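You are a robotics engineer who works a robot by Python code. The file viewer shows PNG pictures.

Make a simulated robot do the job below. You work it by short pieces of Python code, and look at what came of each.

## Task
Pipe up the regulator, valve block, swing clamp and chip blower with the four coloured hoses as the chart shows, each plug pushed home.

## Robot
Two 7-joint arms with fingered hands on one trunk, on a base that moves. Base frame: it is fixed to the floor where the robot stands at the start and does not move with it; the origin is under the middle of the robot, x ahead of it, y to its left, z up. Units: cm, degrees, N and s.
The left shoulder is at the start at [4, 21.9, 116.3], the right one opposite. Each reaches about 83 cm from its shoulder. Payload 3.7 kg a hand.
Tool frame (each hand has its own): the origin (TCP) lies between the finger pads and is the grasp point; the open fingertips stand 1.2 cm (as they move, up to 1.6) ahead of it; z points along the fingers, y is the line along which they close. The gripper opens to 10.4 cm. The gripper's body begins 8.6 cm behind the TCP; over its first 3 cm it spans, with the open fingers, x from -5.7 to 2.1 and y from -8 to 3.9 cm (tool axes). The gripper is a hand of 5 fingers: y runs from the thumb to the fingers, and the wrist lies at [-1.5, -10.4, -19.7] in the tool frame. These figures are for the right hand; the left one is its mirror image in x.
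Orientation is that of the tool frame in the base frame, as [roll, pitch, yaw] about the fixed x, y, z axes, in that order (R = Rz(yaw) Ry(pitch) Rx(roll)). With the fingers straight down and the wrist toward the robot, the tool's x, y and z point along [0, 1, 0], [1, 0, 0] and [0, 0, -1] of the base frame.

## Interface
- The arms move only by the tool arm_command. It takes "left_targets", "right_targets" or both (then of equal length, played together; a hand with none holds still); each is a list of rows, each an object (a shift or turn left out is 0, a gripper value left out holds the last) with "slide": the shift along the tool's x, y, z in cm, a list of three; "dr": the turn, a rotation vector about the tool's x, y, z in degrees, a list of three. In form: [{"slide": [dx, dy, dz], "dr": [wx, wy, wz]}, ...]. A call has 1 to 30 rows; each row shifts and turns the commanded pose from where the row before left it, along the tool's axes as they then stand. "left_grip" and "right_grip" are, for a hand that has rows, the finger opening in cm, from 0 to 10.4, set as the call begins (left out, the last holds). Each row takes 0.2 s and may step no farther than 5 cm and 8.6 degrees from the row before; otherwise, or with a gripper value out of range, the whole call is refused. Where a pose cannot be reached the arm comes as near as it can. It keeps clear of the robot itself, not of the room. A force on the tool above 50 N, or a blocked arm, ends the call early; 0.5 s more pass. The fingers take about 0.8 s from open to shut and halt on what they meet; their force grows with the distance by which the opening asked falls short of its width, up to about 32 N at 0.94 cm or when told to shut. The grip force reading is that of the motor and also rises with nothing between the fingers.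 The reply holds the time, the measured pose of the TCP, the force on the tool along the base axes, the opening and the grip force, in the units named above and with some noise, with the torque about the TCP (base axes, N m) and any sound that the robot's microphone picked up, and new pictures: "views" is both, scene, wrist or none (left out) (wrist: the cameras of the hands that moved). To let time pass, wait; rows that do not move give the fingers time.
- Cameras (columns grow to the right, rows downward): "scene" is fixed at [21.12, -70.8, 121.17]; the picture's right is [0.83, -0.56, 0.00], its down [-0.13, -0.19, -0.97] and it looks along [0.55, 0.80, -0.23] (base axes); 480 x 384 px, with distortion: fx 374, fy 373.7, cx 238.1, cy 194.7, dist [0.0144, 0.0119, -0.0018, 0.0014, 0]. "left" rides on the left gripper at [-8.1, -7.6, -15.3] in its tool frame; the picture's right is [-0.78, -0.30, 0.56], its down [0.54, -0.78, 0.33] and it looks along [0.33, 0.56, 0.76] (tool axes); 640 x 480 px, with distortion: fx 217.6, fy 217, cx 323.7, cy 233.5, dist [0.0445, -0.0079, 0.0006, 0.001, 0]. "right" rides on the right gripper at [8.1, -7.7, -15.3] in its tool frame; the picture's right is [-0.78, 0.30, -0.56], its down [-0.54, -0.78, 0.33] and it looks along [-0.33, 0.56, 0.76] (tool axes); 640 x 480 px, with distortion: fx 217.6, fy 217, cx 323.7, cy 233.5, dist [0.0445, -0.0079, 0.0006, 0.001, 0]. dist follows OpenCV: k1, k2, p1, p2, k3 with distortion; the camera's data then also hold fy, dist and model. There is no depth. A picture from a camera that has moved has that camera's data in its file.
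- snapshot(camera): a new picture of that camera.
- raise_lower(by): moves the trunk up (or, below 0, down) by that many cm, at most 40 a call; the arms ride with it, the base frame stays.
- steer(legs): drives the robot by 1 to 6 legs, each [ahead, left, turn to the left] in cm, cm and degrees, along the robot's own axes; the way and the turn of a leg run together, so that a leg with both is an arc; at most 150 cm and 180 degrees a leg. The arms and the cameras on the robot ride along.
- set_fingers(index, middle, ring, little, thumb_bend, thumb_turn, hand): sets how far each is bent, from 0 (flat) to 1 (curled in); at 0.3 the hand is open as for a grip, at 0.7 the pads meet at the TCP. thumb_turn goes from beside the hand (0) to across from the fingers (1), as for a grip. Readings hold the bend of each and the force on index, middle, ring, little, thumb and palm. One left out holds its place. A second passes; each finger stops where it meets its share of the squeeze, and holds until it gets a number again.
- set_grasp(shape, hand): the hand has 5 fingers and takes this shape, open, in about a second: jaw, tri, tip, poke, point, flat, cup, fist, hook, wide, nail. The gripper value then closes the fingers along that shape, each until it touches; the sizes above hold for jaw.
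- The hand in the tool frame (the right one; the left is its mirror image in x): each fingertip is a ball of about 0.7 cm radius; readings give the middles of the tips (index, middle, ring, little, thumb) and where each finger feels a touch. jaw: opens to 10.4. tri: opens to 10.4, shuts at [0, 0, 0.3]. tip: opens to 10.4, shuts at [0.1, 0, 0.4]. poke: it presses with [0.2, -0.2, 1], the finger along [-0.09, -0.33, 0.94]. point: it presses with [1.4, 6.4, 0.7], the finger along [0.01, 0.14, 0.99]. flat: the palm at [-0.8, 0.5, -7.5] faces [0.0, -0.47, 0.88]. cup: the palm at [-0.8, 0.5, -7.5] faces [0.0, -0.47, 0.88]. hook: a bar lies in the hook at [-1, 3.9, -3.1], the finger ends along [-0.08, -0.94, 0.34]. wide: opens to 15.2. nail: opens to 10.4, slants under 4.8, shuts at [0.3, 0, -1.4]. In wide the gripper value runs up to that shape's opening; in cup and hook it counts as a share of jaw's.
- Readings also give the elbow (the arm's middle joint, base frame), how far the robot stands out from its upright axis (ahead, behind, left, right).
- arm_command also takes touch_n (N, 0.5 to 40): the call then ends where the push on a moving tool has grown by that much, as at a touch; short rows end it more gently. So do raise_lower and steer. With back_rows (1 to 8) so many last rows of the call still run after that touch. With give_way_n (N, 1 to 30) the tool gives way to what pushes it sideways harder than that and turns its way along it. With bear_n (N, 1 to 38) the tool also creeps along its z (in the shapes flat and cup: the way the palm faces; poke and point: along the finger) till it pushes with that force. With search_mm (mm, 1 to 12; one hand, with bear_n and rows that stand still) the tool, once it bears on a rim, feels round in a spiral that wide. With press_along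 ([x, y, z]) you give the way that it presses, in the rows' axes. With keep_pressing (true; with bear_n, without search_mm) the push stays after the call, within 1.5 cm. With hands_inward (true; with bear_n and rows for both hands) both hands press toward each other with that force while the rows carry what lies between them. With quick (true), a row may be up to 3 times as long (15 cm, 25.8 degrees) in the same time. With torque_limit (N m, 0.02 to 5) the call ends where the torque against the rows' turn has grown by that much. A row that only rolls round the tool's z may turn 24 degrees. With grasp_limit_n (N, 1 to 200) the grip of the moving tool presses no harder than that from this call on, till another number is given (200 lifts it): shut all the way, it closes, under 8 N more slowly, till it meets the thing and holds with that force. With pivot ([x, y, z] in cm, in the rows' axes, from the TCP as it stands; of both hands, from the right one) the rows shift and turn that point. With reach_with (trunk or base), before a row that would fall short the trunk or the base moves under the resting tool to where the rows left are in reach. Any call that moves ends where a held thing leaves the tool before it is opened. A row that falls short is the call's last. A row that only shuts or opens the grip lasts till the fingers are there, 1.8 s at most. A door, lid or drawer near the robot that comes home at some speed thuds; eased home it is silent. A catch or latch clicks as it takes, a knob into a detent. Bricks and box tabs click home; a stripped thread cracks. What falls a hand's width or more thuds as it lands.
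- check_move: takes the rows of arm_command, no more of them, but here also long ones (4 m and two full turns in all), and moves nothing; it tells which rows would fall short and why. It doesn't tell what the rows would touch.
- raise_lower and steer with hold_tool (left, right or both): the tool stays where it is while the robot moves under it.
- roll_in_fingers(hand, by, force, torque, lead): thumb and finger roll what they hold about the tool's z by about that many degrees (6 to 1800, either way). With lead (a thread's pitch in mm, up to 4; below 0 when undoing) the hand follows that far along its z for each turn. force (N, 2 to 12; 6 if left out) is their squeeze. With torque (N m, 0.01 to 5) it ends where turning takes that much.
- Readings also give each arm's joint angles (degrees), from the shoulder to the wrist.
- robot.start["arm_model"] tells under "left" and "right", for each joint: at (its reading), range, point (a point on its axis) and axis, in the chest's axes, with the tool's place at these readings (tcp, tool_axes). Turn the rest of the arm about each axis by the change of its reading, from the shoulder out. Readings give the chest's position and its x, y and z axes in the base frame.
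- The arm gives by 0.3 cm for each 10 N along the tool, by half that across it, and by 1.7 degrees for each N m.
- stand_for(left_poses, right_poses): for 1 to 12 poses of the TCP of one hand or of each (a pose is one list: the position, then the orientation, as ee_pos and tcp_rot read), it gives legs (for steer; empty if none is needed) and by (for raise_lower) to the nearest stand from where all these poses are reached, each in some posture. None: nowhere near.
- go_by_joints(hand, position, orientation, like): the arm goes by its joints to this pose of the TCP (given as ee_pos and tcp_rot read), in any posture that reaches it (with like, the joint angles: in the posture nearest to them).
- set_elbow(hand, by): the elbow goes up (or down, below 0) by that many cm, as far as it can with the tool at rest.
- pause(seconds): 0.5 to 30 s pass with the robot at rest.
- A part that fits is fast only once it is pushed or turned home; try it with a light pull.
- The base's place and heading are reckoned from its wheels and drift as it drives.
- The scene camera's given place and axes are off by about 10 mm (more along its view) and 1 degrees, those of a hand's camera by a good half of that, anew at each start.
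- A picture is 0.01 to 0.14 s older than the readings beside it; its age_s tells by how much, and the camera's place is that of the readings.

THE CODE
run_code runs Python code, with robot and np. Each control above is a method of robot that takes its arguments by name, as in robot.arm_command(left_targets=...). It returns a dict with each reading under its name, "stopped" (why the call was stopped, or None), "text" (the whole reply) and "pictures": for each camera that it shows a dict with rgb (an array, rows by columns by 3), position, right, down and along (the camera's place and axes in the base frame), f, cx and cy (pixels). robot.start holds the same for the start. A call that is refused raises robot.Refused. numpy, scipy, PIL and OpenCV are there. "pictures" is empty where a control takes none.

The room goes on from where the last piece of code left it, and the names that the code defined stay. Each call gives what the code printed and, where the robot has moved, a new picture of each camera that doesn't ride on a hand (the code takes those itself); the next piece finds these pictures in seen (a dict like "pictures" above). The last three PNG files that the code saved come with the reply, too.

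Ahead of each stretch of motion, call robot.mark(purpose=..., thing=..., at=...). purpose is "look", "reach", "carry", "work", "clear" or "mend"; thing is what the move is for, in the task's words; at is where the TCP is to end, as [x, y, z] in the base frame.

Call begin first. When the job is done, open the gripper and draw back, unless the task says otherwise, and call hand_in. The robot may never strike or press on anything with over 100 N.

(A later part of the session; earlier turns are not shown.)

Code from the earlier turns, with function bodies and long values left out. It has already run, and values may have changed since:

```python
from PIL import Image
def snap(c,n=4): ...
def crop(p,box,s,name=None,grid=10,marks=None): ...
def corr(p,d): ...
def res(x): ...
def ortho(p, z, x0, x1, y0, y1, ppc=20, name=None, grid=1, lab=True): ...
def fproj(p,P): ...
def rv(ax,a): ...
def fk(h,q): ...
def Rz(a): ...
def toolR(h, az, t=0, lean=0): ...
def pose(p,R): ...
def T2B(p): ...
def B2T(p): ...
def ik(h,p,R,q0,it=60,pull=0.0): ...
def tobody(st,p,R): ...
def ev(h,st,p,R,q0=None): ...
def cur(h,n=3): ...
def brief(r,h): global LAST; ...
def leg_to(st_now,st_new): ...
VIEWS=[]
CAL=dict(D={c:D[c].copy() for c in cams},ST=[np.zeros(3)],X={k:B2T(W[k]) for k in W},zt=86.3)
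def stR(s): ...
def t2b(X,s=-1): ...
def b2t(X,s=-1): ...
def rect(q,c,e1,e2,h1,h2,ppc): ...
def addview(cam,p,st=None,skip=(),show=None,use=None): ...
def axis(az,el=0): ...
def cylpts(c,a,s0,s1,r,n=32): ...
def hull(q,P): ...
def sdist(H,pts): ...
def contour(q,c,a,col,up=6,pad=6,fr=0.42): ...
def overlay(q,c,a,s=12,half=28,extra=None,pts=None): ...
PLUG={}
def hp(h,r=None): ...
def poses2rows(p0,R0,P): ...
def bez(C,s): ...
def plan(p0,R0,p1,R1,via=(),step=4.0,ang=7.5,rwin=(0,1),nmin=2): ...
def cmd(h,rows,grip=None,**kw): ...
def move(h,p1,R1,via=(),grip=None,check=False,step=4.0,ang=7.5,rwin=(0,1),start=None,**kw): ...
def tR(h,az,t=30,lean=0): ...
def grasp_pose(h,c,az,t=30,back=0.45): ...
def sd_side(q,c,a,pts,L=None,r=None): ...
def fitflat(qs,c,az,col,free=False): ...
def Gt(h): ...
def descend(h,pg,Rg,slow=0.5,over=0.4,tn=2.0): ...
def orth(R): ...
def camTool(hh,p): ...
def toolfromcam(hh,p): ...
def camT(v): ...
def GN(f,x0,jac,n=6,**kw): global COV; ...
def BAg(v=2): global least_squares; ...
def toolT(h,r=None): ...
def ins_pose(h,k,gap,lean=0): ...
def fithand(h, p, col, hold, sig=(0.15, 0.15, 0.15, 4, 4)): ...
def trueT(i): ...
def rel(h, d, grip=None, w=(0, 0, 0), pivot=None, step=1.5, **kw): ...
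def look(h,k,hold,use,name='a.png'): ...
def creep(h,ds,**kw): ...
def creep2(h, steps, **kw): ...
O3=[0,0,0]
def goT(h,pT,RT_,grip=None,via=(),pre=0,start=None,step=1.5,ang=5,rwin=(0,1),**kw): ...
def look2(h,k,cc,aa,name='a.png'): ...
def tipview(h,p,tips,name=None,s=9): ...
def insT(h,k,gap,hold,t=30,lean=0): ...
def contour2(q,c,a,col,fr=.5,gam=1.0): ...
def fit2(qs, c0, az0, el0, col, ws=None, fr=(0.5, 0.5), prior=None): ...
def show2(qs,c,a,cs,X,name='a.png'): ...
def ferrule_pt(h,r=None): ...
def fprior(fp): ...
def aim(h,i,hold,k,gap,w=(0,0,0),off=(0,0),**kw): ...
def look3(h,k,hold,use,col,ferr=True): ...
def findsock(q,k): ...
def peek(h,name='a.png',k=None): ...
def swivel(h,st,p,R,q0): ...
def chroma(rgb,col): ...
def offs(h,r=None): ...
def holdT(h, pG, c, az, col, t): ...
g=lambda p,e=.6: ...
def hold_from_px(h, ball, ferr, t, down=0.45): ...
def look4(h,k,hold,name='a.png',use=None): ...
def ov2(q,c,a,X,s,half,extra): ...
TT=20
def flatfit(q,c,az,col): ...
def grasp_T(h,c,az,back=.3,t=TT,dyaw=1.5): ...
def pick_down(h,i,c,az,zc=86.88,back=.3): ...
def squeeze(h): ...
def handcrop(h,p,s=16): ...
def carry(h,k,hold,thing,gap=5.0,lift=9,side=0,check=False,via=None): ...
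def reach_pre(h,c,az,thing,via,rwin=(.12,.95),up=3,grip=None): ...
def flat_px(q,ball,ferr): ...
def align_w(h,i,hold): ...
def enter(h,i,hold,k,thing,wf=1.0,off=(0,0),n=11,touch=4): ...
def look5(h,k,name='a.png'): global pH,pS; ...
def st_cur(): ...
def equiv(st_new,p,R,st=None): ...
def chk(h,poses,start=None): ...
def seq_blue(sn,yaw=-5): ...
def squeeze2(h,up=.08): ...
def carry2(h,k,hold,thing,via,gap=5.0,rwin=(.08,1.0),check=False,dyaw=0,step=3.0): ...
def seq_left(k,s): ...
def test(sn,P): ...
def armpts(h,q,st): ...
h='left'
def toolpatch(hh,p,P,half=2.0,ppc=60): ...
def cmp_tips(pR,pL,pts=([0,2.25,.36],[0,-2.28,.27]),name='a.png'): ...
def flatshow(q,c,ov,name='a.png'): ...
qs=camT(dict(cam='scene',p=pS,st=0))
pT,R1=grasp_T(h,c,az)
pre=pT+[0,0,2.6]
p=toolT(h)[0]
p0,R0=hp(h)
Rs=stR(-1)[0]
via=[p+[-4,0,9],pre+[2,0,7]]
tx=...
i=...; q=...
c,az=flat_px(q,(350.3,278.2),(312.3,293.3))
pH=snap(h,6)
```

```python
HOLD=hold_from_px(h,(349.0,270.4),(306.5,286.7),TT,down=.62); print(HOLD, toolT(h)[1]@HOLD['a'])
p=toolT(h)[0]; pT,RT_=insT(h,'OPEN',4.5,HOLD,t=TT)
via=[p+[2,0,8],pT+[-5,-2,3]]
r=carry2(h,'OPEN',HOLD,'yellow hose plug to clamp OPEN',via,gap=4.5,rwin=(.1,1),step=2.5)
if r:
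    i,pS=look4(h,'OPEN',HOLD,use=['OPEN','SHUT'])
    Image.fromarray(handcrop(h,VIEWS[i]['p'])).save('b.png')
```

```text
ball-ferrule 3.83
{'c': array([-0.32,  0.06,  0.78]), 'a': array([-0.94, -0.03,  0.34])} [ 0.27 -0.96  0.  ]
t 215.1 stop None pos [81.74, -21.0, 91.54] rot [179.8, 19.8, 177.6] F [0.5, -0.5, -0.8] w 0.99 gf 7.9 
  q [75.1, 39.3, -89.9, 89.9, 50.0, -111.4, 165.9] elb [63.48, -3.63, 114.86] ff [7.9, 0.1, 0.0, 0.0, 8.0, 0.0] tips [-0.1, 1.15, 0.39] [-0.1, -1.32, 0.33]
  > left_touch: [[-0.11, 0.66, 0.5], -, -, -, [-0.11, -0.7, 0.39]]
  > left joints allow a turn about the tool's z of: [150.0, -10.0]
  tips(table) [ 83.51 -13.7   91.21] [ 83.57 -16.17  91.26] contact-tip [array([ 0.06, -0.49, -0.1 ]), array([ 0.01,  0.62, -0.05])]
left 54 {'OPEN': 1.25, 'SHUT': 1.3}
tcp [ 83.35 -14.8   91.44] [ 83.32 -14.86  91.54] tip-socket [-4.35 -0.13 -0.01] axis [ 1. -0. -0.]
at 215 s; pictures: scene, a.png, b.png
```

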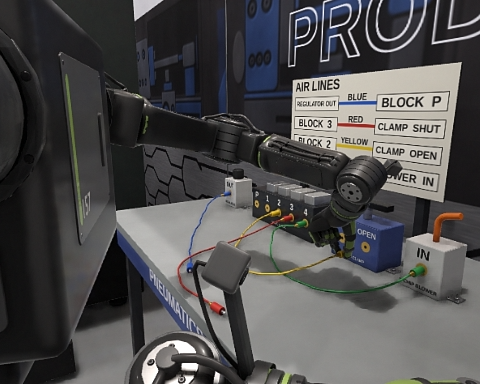

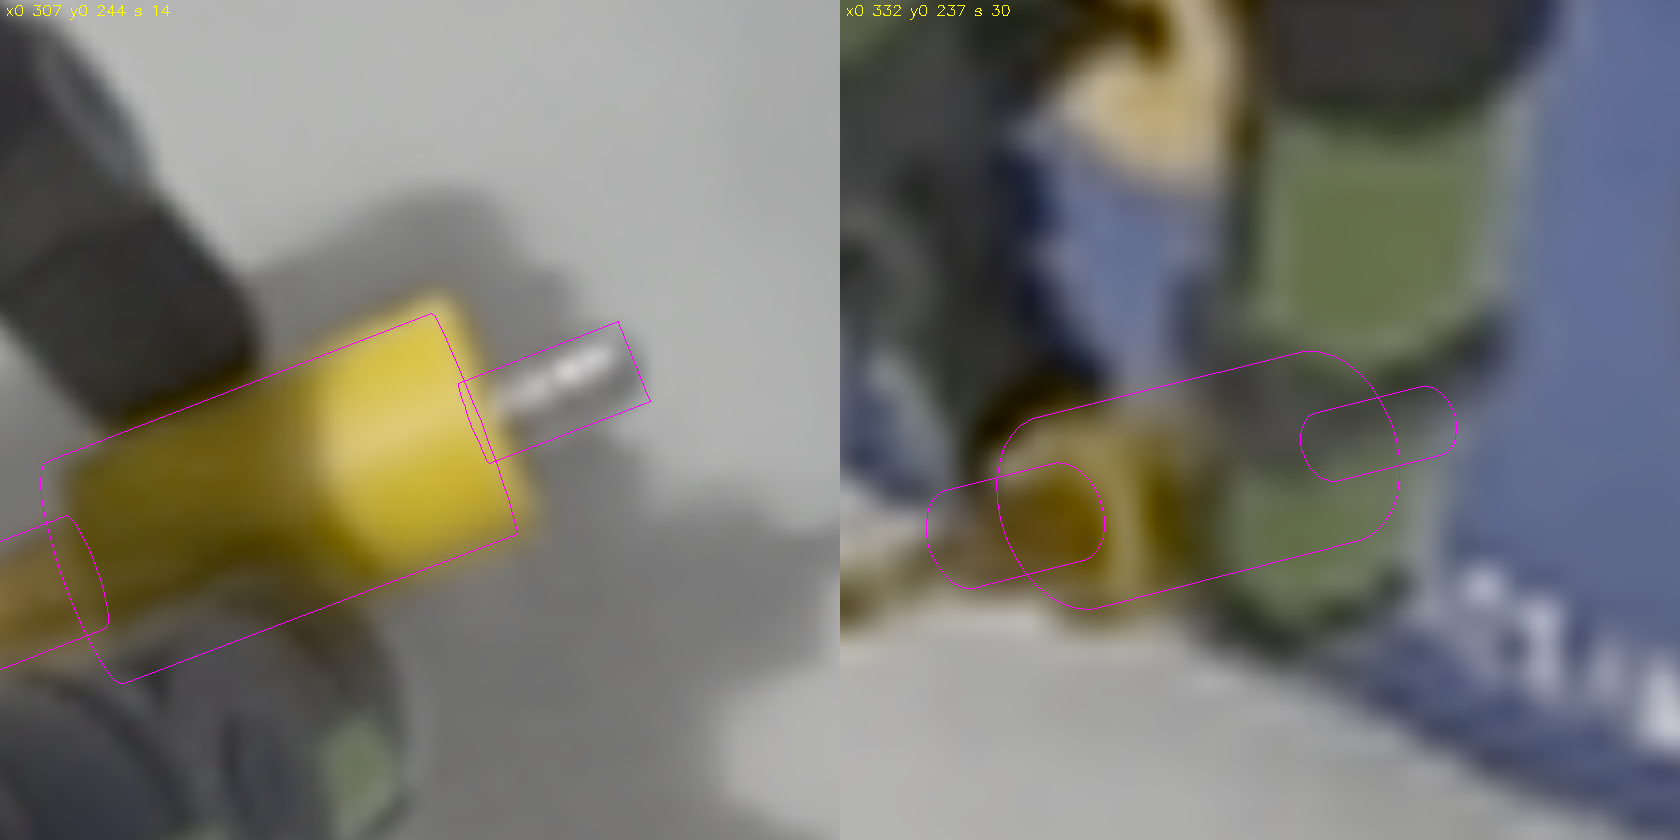

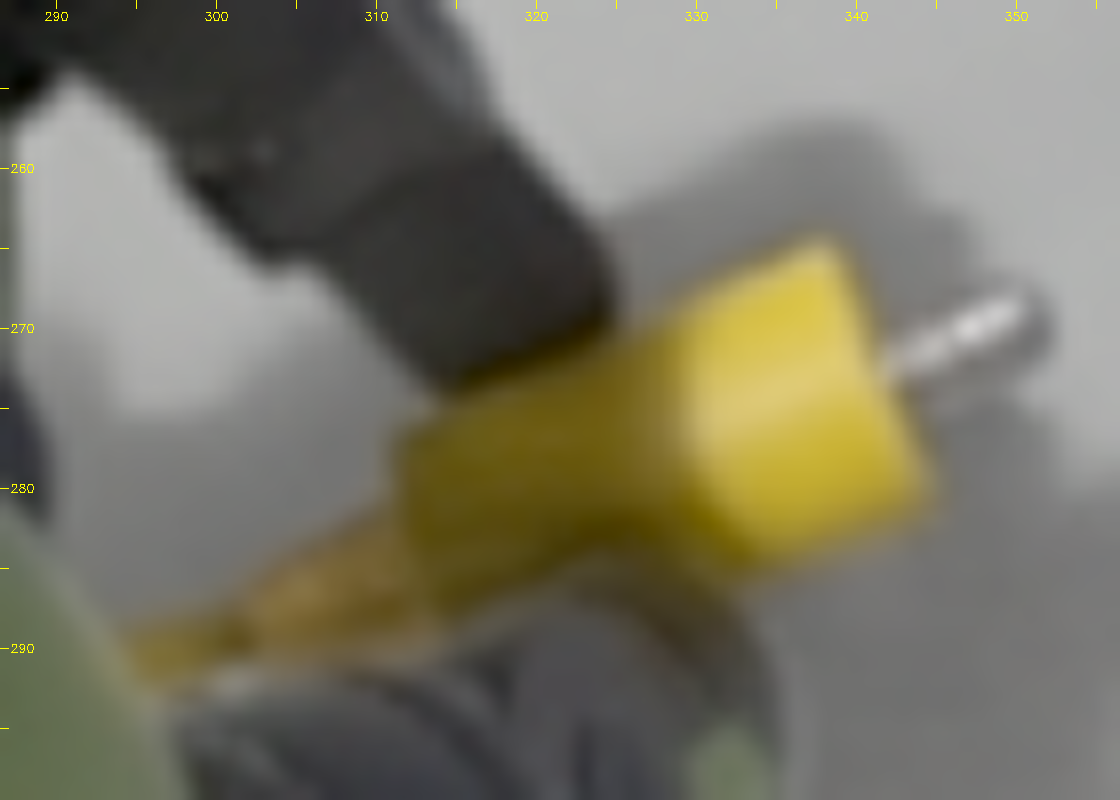

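```python
HOLD=hold_from_px(h,(349.4,270.0),(307.0,286.6),TT,down=.62); print(HOLD)
w=align_w(h,i,HOLD); print(w); w[2]+=.7
PURP,THING='carry','yellow hose plug to clamp OPEN'
r=aim(h,i,HOLD,'OPEN',0.8,w=w,off=(0.04,0.04)); offs(h)
i,pS=look4(h,'OPEN',HOLD)
```

```text
ball-ferrule 3.83
{'c': array([-0.36,  0.07,  0.79]), 'a': array([-0.94, -0.03,  0.34])}
[ 0.   -0.16 -0.41]
shift [3.5  0.13 0.04] axis [ 1.    0.01 -0.  ]
t 216.7 stop None pos [85.2, -21.09, 91.63] rot [179.8, 19.9, 177.5] F [-0.5, 0.7, -0.4] w 0.99 gf 8.0 
  q [76.0, 36.9, -89.6, 81.1, 48.7, -107.9, 160.0] elb [63.94, -5.17, 114.84] ff [7.9, 0.0, 0.0, 0.0, 7.9, 0.0] tips [-0.1, 1.15, 0.39] [-0.1, -1.32, 0.33]
  > left_touch: [[-0.09, 0.74, 0.33], -, -, -, [-0.08, -0.66, 0.36]]
  > left joints allow a turn about the tool's z of: [150.0, -20.0]
  tips(table) [ 86.97 -13.54  91.3 ] [ 87.03 -16.01  91.35] contact-tip [array([-0.02, -0.41,  0.05]), array([-0.03,  0.66, -0.03])]
left 55 {}
tcp [ 86.79 -14.7   91.57] [ 86.78 -14.7   91.63] tip-socket [-0.85 -0.01  0.12] axis [ 1.    0.01 -0.  ]
at 217 s; pictures: scene, a.png
```

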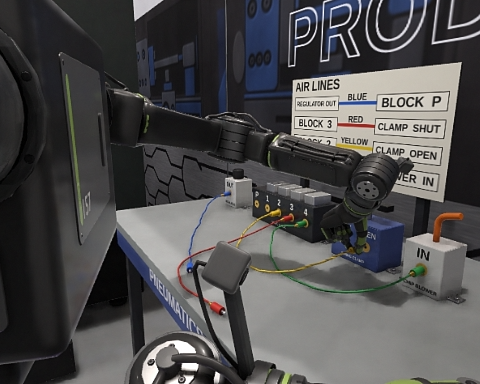

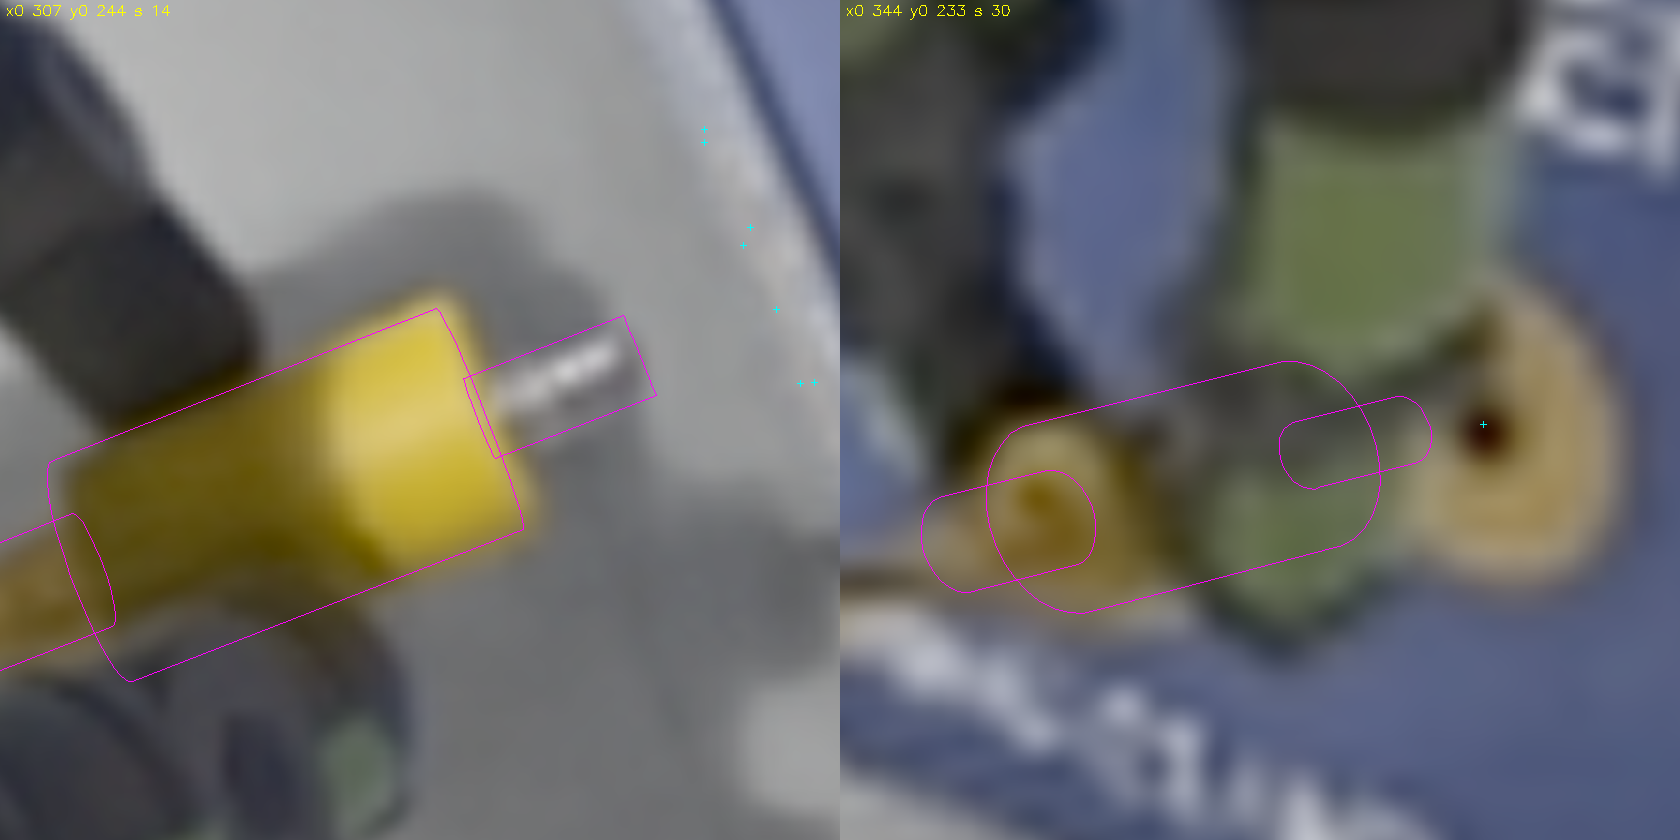

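```python
r=enter(h,i,HOLD,'OPEN','yellow hose plug into clamp OPEN',wf=0,off=(0.03,.03),n=10)
i=look5(h,'OPEN')
```

```text
turn [ 0. -0. -0.] to socket [ 0.85  0.04 -0.09]
t 219.6 stop stopped in row 12 (left hand): the force on the tool changed by as much as was asked; the commanded pose now lies on the row's line, as far along as the tool got pos [86.45, -21.13, 91.5] rot [179.8, 19.8, 177.5] F [-2.9, -0.2, 0.4] w 0.91 gf 18.1 
  q [76.1, 35.7, -89.4, 77.5, 48.1, -106.5, 157.9] elb [64.17, -5.73, 114.85] ff [15.8, 0.1, 0.1, 0.1, 16.0, 0.0] tips [-0.13, 1.14, 0.5] [-0.1, -1.24, 0.29]
  > left_touch: [[-0.1, 0.77, 0.42], -, -, -, [-0.06, -0.77, 0.47]]
  > left joints allow a turn about the tool's z of: [150.0, -30.0]
  > stopped in row 12 (left hand): the force on the tool changed by as much as was asked; the commanded pose now lies on the row's line, as far along as the tool got
  F table [-2.88 -0.41  0.4 ] tq [ 0.   -0.02  0.  ] tcp [ 88.03 -14.64  91.5 ]
  tips(table) [ 88.28 -13.49  91.08] [ 88.26 -15.88  91.26] contact-tip [array([-0.04, -0.37,  0.06]), array([ 0.01,  0.47, -0.18])]
left 56 {}
tcp [ 87.87 -14.67  91.39] [ 88.03 -14.64  91.5 ]
at 220 s; pictures: scene, a.png
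```

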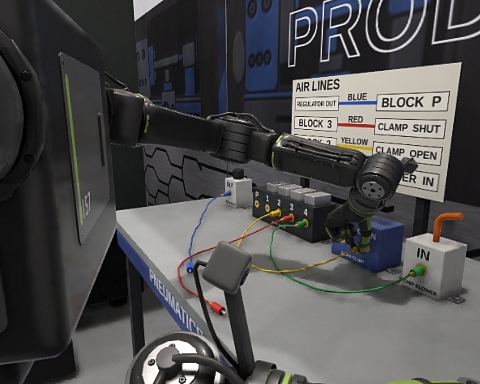

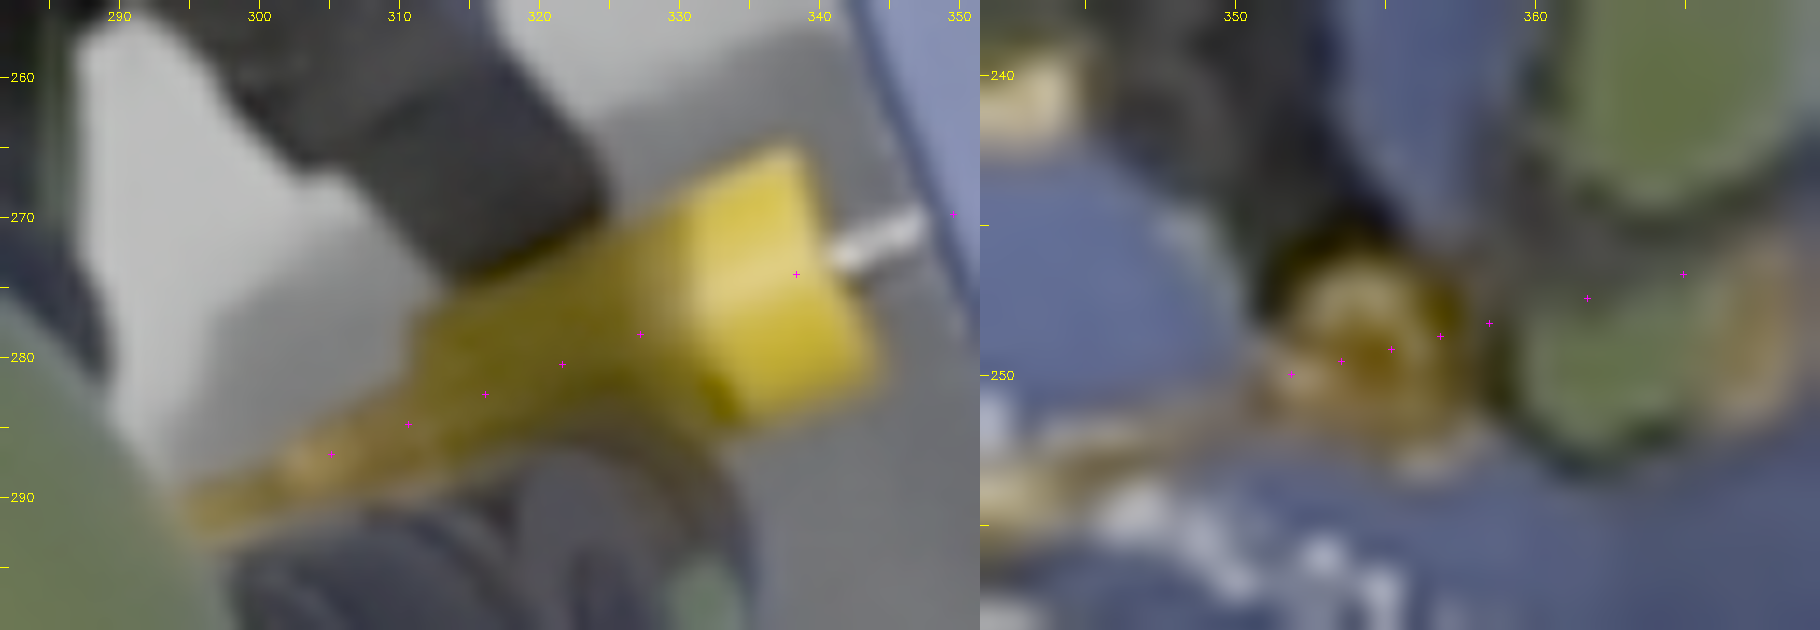

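```python
r=creep2(h,[([.12,-.004,0],(0,0,.45))]*9,touch_n=20); offs(h)
i=look5(h,'OPEN')
```

```text
t 221.7 stop None pos [86.89, -21.24, 91.46] rot [179.8, 19.7, -178.3] F [-12.4, 0.9, 0.4] w 0.84 gf 18.5 
  q [75.9, 33.2, -88.5, 71.9, 48.8, -107.4, 158.8] elb [64.38, -7.05, 114.57] ff [16.9, 0.1, 0.1, 0.0, 17.3, 0.0] tips [-0.13, 1.14, 0.5] [0.05, -1.14, 0.26]
  > left_touch: [[-0.02, 0.67, 0.43], -, -, -, [0.07, -0.68, 0.36]]
  > left joints allow a turn about the tool's z of: [150.0, -30.0]
  F table [-12.43  -0.01   0.4 ] tq [ 0.02  0.03 -0.01] tcp [ 88.48 -14.72  91.46]
  tips(table) [ 88.65 -13.56  91.04] [ 88.63 -15.85  91.19] contact-tip [array([-0.08, -0.48,  0.03]), array([-0.03,  0.46, -0.1 ])]
left 57 {}
tcp [ 88.4  -14.56  91.6 ] [ 88.48 -14.72  91.46]
at 222 s; pictures: scene, a.png
```

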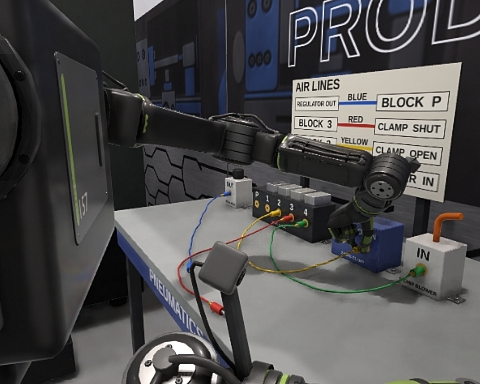

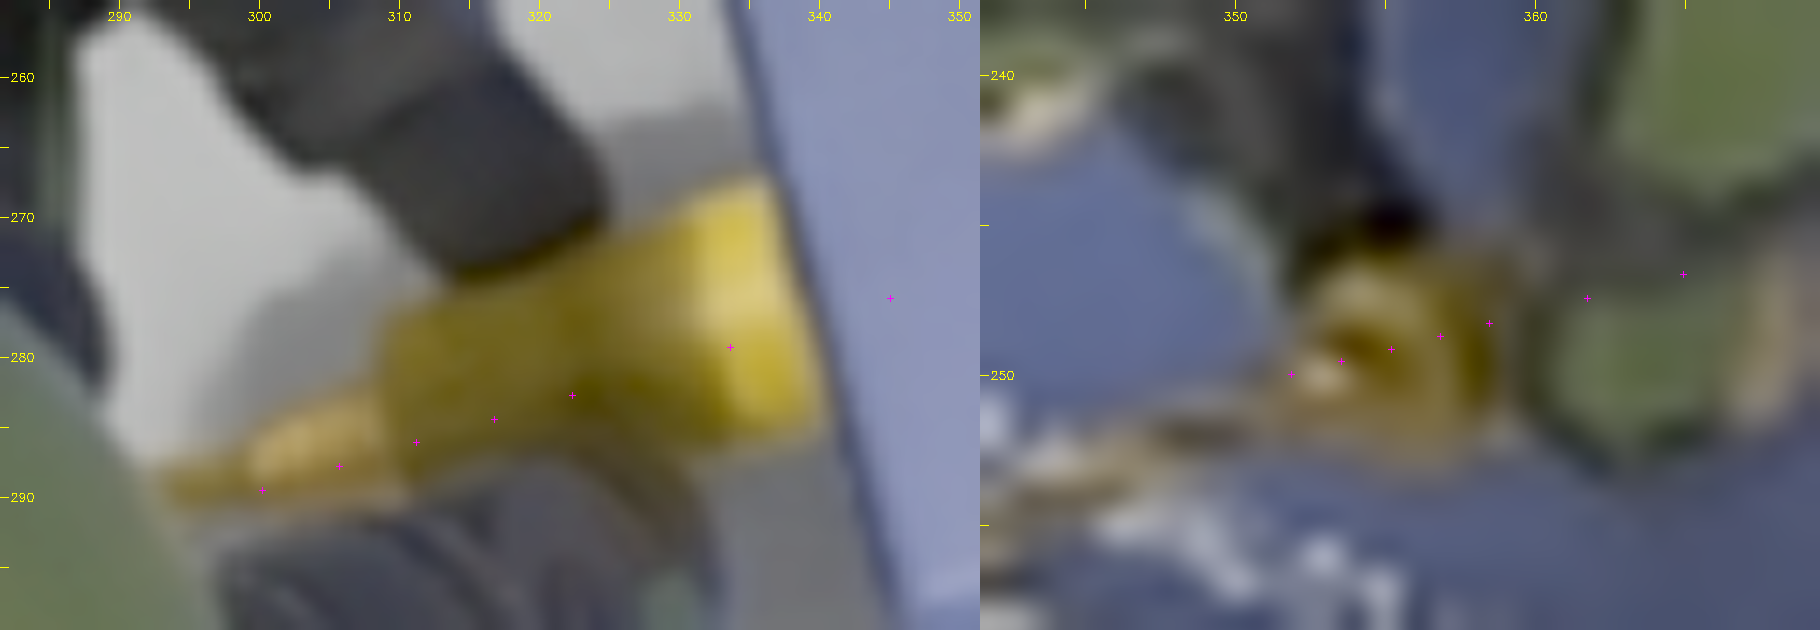

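```python
r=creep2(h,[([.12,0,0],O3)]*5,touch_n=12); offs(h)
i=look5(h,'OPEN')
```

```text
t 223.0 stop None pos [87.33, -21.07, 91.63] rot [179.7, 19.6, -178.4] F [-15.3, -0.2, 0.8] w 0.84 gf 18.4 
  q [76.1, 32.5, -88.4, 70.2, 48.7, -106.9, 157.7] elb [64.27, -7.36, 114.68] ff [16.9, 0.0, 0.1, 0.0, 17.7, 0.0] tips [-0.13, 1.14, 0.5] [0.05, -1.14, 0.26]
  > left_touch: [[-0.03, 0.73, 0.45], -, -, -, [0.04, -0.64, 0.39]]
  > left joints allow a turn about the tool's z of: [150.0, -30.0]
  > heard: snap
  F table [-15.24  -1.32   0.8 ] tq [-0.01  0.07 -0.02] tcp [ 88.9  -14.52  91.63]
  tips(table) [ 89.07 -13.35  91.21] [ 89.06 -15.65  91.36] contact-tip [array([-0.07, -0.42,  0.01]), array([ 0.  ,  0.5 , -0.12])]
left 58 {}
tcp [ 88.75 -14.75  91.59] [ 88.9  -14.52  91.63]
at 223 s; pictures: scene, a.png
```

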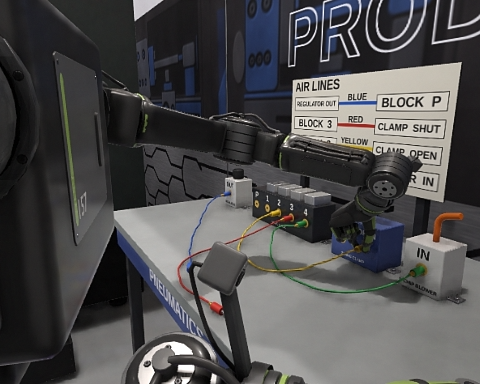

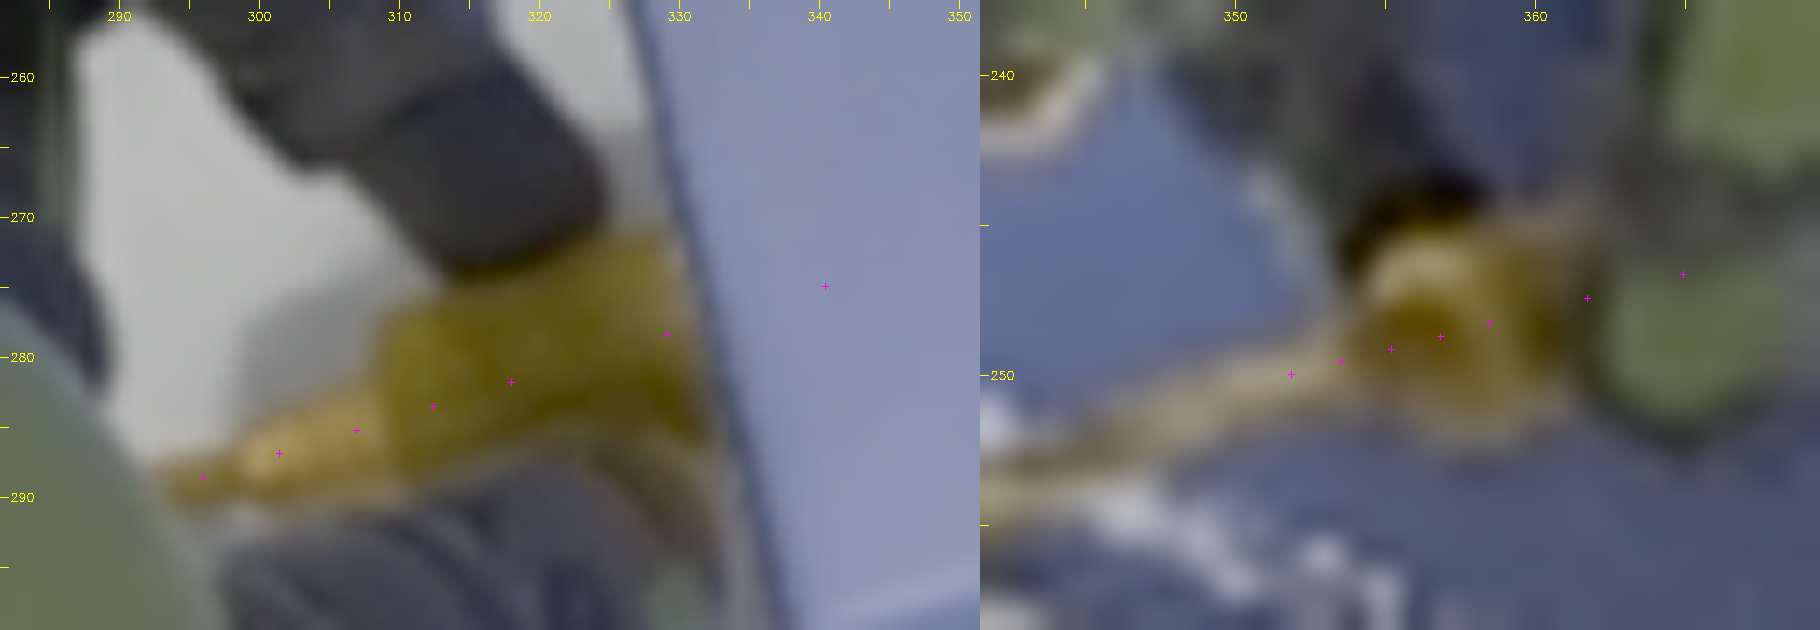

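```python
robot.mark(purpose='work',thing='light pull on the yellow plug in clamp OPEN',at=[float(v) for v in t2b(toolT(h)[0]-[.5,0,0])])
r=creep2(h,[([-.28,0,-.03],O3)]*3+[([-.14,0,0],O3)]*3); offs(h)
i=look5(h,'OPEN')
qs=camT(dict(cam='scene',p=pS,st=0)); Image.fromarray(crop(g(qs,.8),(170,250,240,325),14,grid=5)).save('b.png')
Image.fromarray(g(pH)['rgb']).resize((1280,960)).save('c.png')
```

```text
t 224.5 stop None pos [87.03, -21.32, 91.43] rot [-180.0, 20.2, -178.4] F [2.3, -1.3, 2.1] w 0.88 gf 17.9 
  q [75.6, 33.6, -88.0, 73.3, 48.3, -107.8, 159.5] elb [64.2, -6.66, 114.56] ff [17.5, 0.0, 0.1, 0.0, 18.4, 0.1] tips [-0.06, 1.04, 0.26] [-0.26, -1.26, 0.34]
  > left_touch: [[-0.11, 0.75, 0.45], -, -, -, [-0.35, -0.78, 0.38]]
  > left joints allow a turn about the tool's z of: [150.0, -30.0]
  F table [ 2.39 -1.13  2.1 ] tq [-0.    0.01 -0.16] tcp [ 88.62 -14.79  91.43]
  tips(table) [ 88.66 -13.74  91.21] [ 89.11 -16.01  91.2 ] contact-tip [array([ 0.14, -0.28, -0.16]), array([ 0.05,  0.49, -0.01])]
left 59 {}
tcp [ 88.59 -14.89  91.5 ] [ 88.62 -14.79  91.43]
at 225 s; pictures: scene, a.png, b.png, c.png
```

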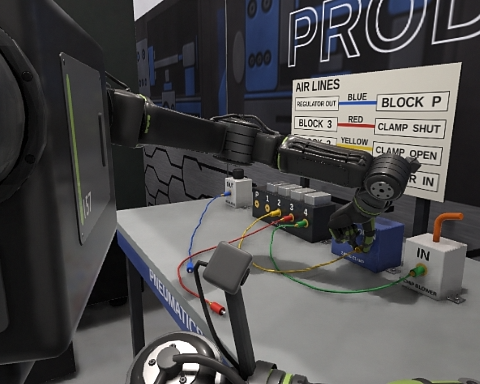

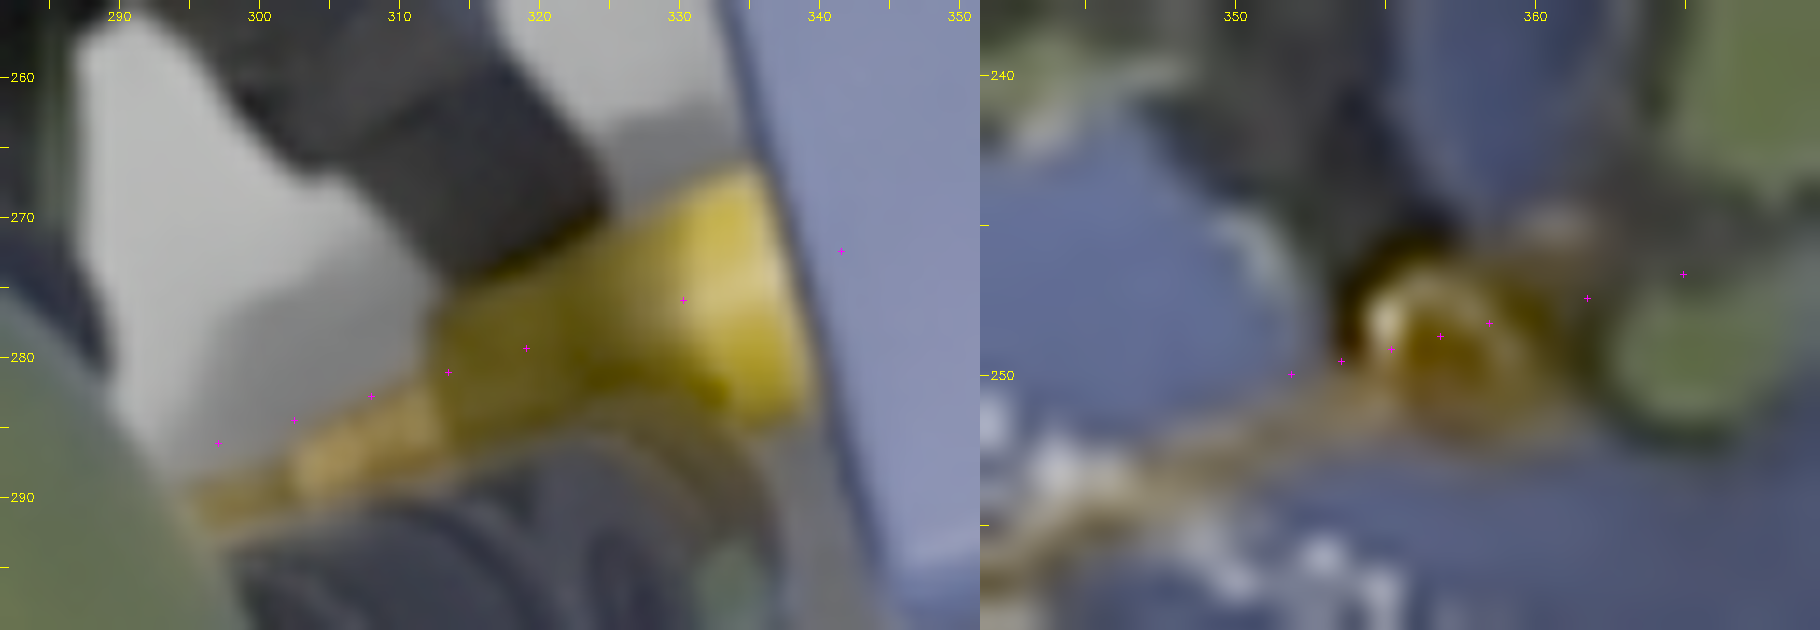

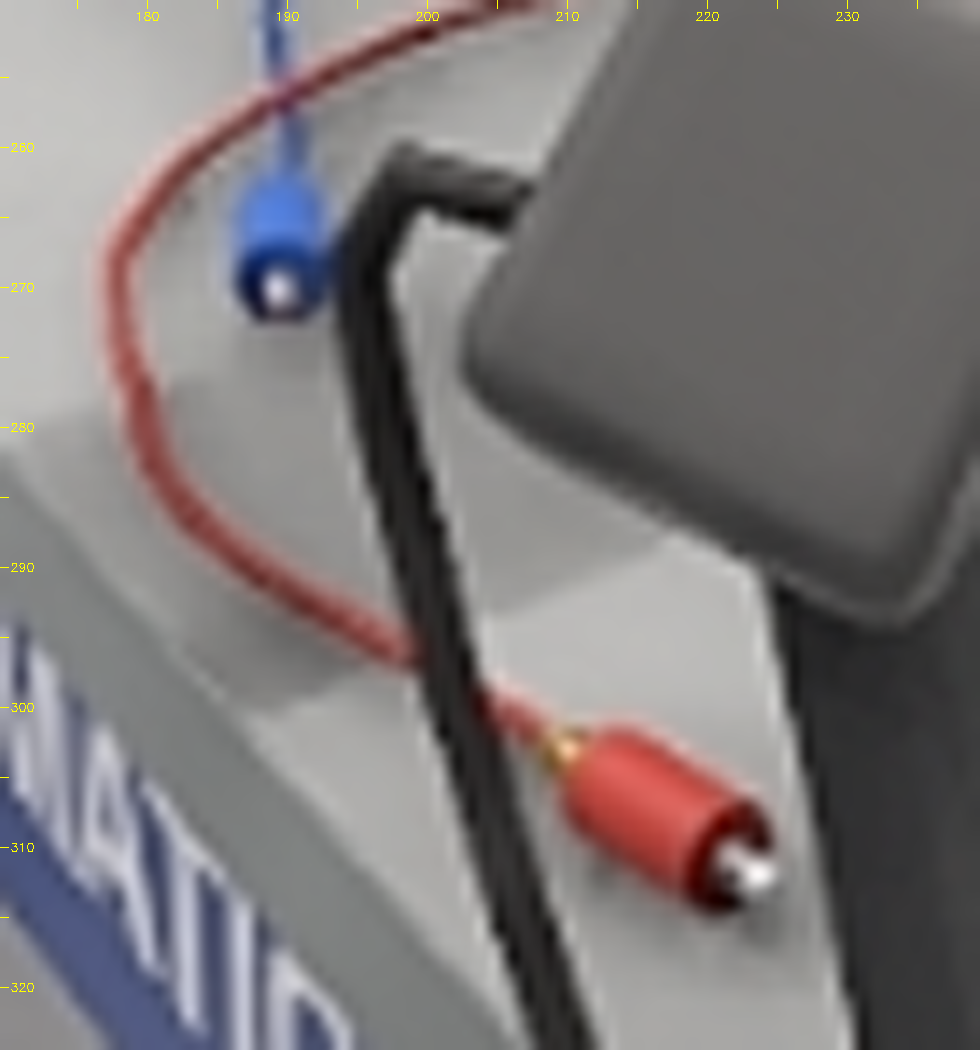

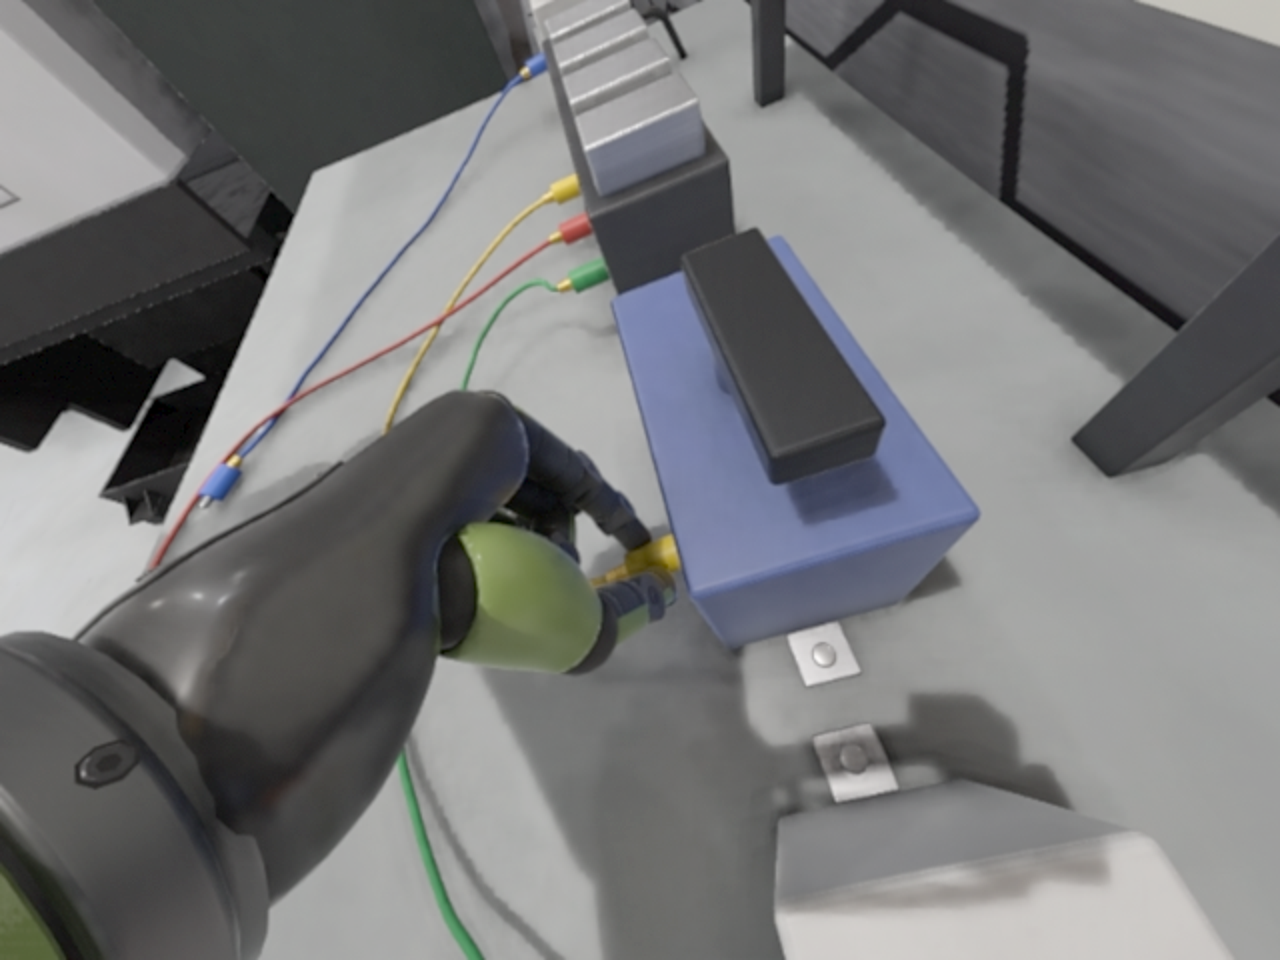

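```python
r=creep2(h,[([-.1,.04,0],O3)]*2); offs(h)
i=look5(h,'OPEN')
PLUG['rR']=flat_px(qs,(223.2,311.9),(210.0,303.1))
def test2(sn,P):
    return chk('left',[(toolT('left')[0]+[-6,0,6],toolT('left')[1])]+[equiv(sn,*x) for x in P]).split('\n')[0][:150]
for sn in [(22,-6,-21),(22,-4,-21),(23.5,-5,-20),(21,-5,-20),(22.5,-3,-22)]: print(sn,test2(sn,seq_left('rR','SHUT')))
```

```text
t 225.3 stop None pos [86.87, -21.23, 91.37] rot [-179.9, 20.3, -178.5] F [4.1, -3.9, 1.3] w 0.9 gf 18.5 
  q [75.5, 34.1, -87.9, 74.0, 48.2, -107.7, 159.6] elb [64.26, -6.73, 114.28] ff [15.1, 0.1, 0.1, 0.0, 19.5, 0.0] tips [-0.06, 1.04, 0.26] [-0.26, -1.26, 0.34]
  > left_touch: [[-0.11, 0.65, 0.4], -, -, -, [-0.3, -0.85, 0.36]]
  > left joints allow a turn about the tool's z of: [150.0, -30.0]
  F table [ 4.38 -3.59  1.3 ] tq [-0.08 -0.02 -0.1 ] tcp [ 88.45 -14.71  91.37]
  tips(table) [ 88.5  -13.66  91.15] [ 88.94 -15.93  91.14] contact-tip [array([ 0.13, -0.38, -0.11]), array([ 0.  ,  0.41, -0.01])]
left 60 {}
tcp [ 88.4  -14.87  91.28] [ 88.45 -14.71  91.37]
  px: L 3.87 [ 53.56 -14.85  86.69] -79.94005198973441
(22, -6, -21) every row is in reach
(22, -4, -21) left hand would fall short: row 8 (row 8: joint 4 at its end (1 is at the shoulder); short by 0.3 cm and 2.0 degrees; the last pose is in reach with t
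(23.5, -5, -20) every row is in reach
(21, -5, -20) left hand would fall short: row 8 (row 8: the arm is stretched; short by 0.5 cm and 4.0 degrees; no clear posture reaches the last pose from here; it 
(22.5, -3, -22) every row is in reach
at 225 s; pictures: scene, a.png
```

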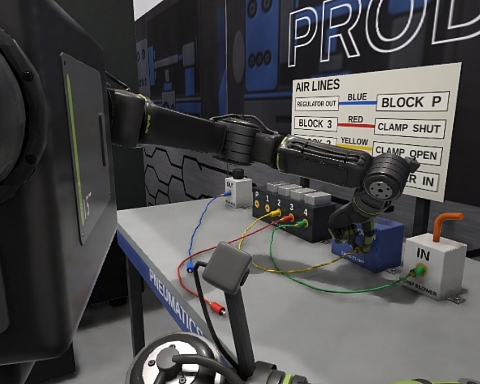

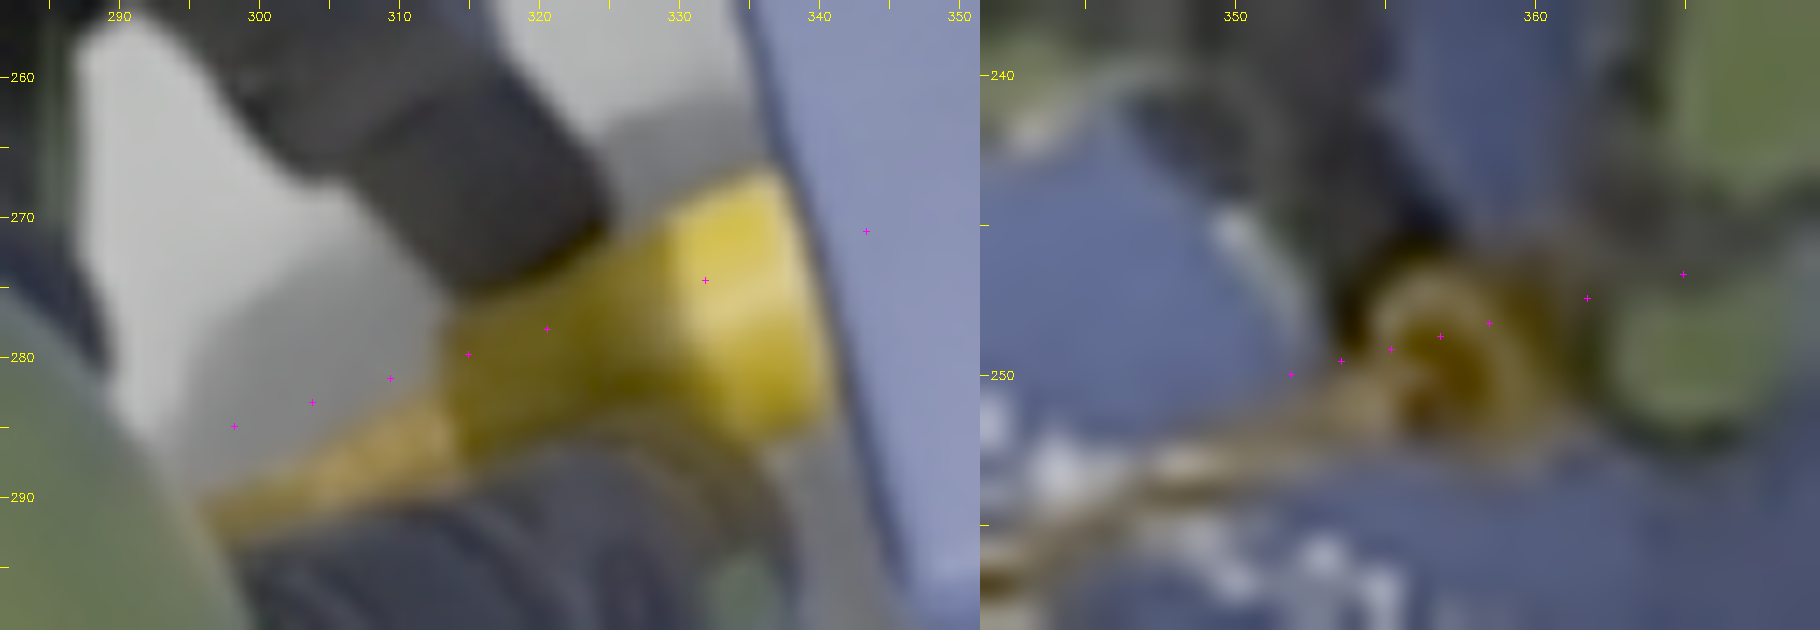

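```python
def next_pick(k,SN,done,thing,use,up=3.6,unload=(.15,0,0)):
    global i,pH,q,c,az
    c,az=PLUG[k]; pP,RP=grasp_T(h,c,az); pe,Re=equiv(SN,pP+[0,0,up],RP); Rs=stR(-1)[0]
    def mk():
        p=toolT(h)[0]; p0,R0=hp(h)
        return poses2rows(p0,R0,plan(p0,R0,t2b(pe),Rs@Re,[t2b(p+[-4,0,10]),t2b(pe+[4,1,7])],3.5,7,(.12,.9)))
    tx=robot.check_move(**{h+'_targets':mk()})['text']; print(pe,tx[:250])
    if not tx.startswith('every'): return False
    robot.mark(purpose='clear',thing=done,at=[float(v) for v in t2b(toolT(h)[0]+unload)])
    creep2(h,[(unload,O3),(O3,O3)],grip=3.0)
    robot.mark(purpose='reach',thing=thing,at=[float(v) for v in t2b(pP)])
    cmd(h,mk()); r=robot.steer(legs=[leg_to(st_cur(),SN)]); brief(r,h)
    CAL['ST'].append(CAL['ST'][-1].copy())
    pH=snap(h,6); i,im=addview(h,pH,use=use); BAg(0); print(CAL['ST'][-1],trueT(i)[0],toolT(h)[0],st_cur())
    q=camT(VIEWS[i]); flatshow(q,c,ov2(g(q,.7),c,axis(az),c,10,32,[])); Image.fromarray(g(pH)['rgb']).resize((1280,960)).save('b.png'); return True
next_pick('rR',(22.8,-5.3,-20.5),'yellow hose plug in clamp OPEN','red hose, right plug',['P','1','SHUT'])
```

```text
[ 54.66 -36.17  90.8 ] every row is in reach
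left fingertips at the last pose, as now bent (base frame): [[52.5, -40.2, 90.6], [51.0, -37.4, 96.1], [50.6, -35.6, 96.2], [50.2, -34.4, 96.2], [50.2, -40.7, 90.6]]
t 226.9 stop None pos [86.79, -21.1, 91.38] rot [179.8, 20.1, -178.2] F [1.0, 0.0, -0.6] w 3.14 gf 0.0 
  q [75.5, 33.8, -87.9, 73.3, 48.3, -107.9, 159.5] elb [64.68, -6.88, 114.44] ff [0.0, 0.1, 0.0, 0.1, 0.0, 0.0] tips [-0.04, 2.16, 0.36] [-0.06, -2.26, 0.32]
  > left joints allow a turn about the tool's z of: [150.0, -30.0]
  F table [ 1.    0.07 -0.6 ] tq [ 0.03 -0.01  0.01] tcp [ 88.37 -14.59  91.38]
t 231.5 stop None pos [51.38, -39.98, 90.65] rot [-179.9, 20.1, 95.9] F [-0.6, 0.5, 0.0] w 3.12 gf 0.0 
  q [76.4, 16.7, -112.0, 137.4, 29.3, -109.1, 157.3] elb [63.55, -16.08, 113.49] ff [0.1, 0.0, 0.0, 0.0, 0.0, 0.0] tips [-0.04, 2.16, 0.36] [-0.06, -2.26, 0.32]
  > left joints allow a turn about the tool's z of: [360.0, -20.0]
t 233.7 stop None pos [51.34, -18.67, 90.73] rot [-180.0, 20.2, 94.4] F [-0.1, -0.1, -0.9] w 3.12 gf 0.1 
  q [76.4, 16.7, -112.0, 137.5, 29.3, -109.1, 157.3] elb [64.58, 4.62, 113.4] ff [0.0, 0.0, 0.0, 0.0, 0.0, 0.1] tips [-0.04, 2.16, 0.36] [-0.06, -2.26, 0.32]
left 61 {'P': 1.29, '1': 1.28, 'SHUT': 1.22}
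[-0.4   0.71  0.49] [ 52.78 -14.9   90.82] [ 52.88 -14.9   90.73] [ 22.33  -6.1  -20.44]
at 234 s; pictures: scene, a.png, b.png
```

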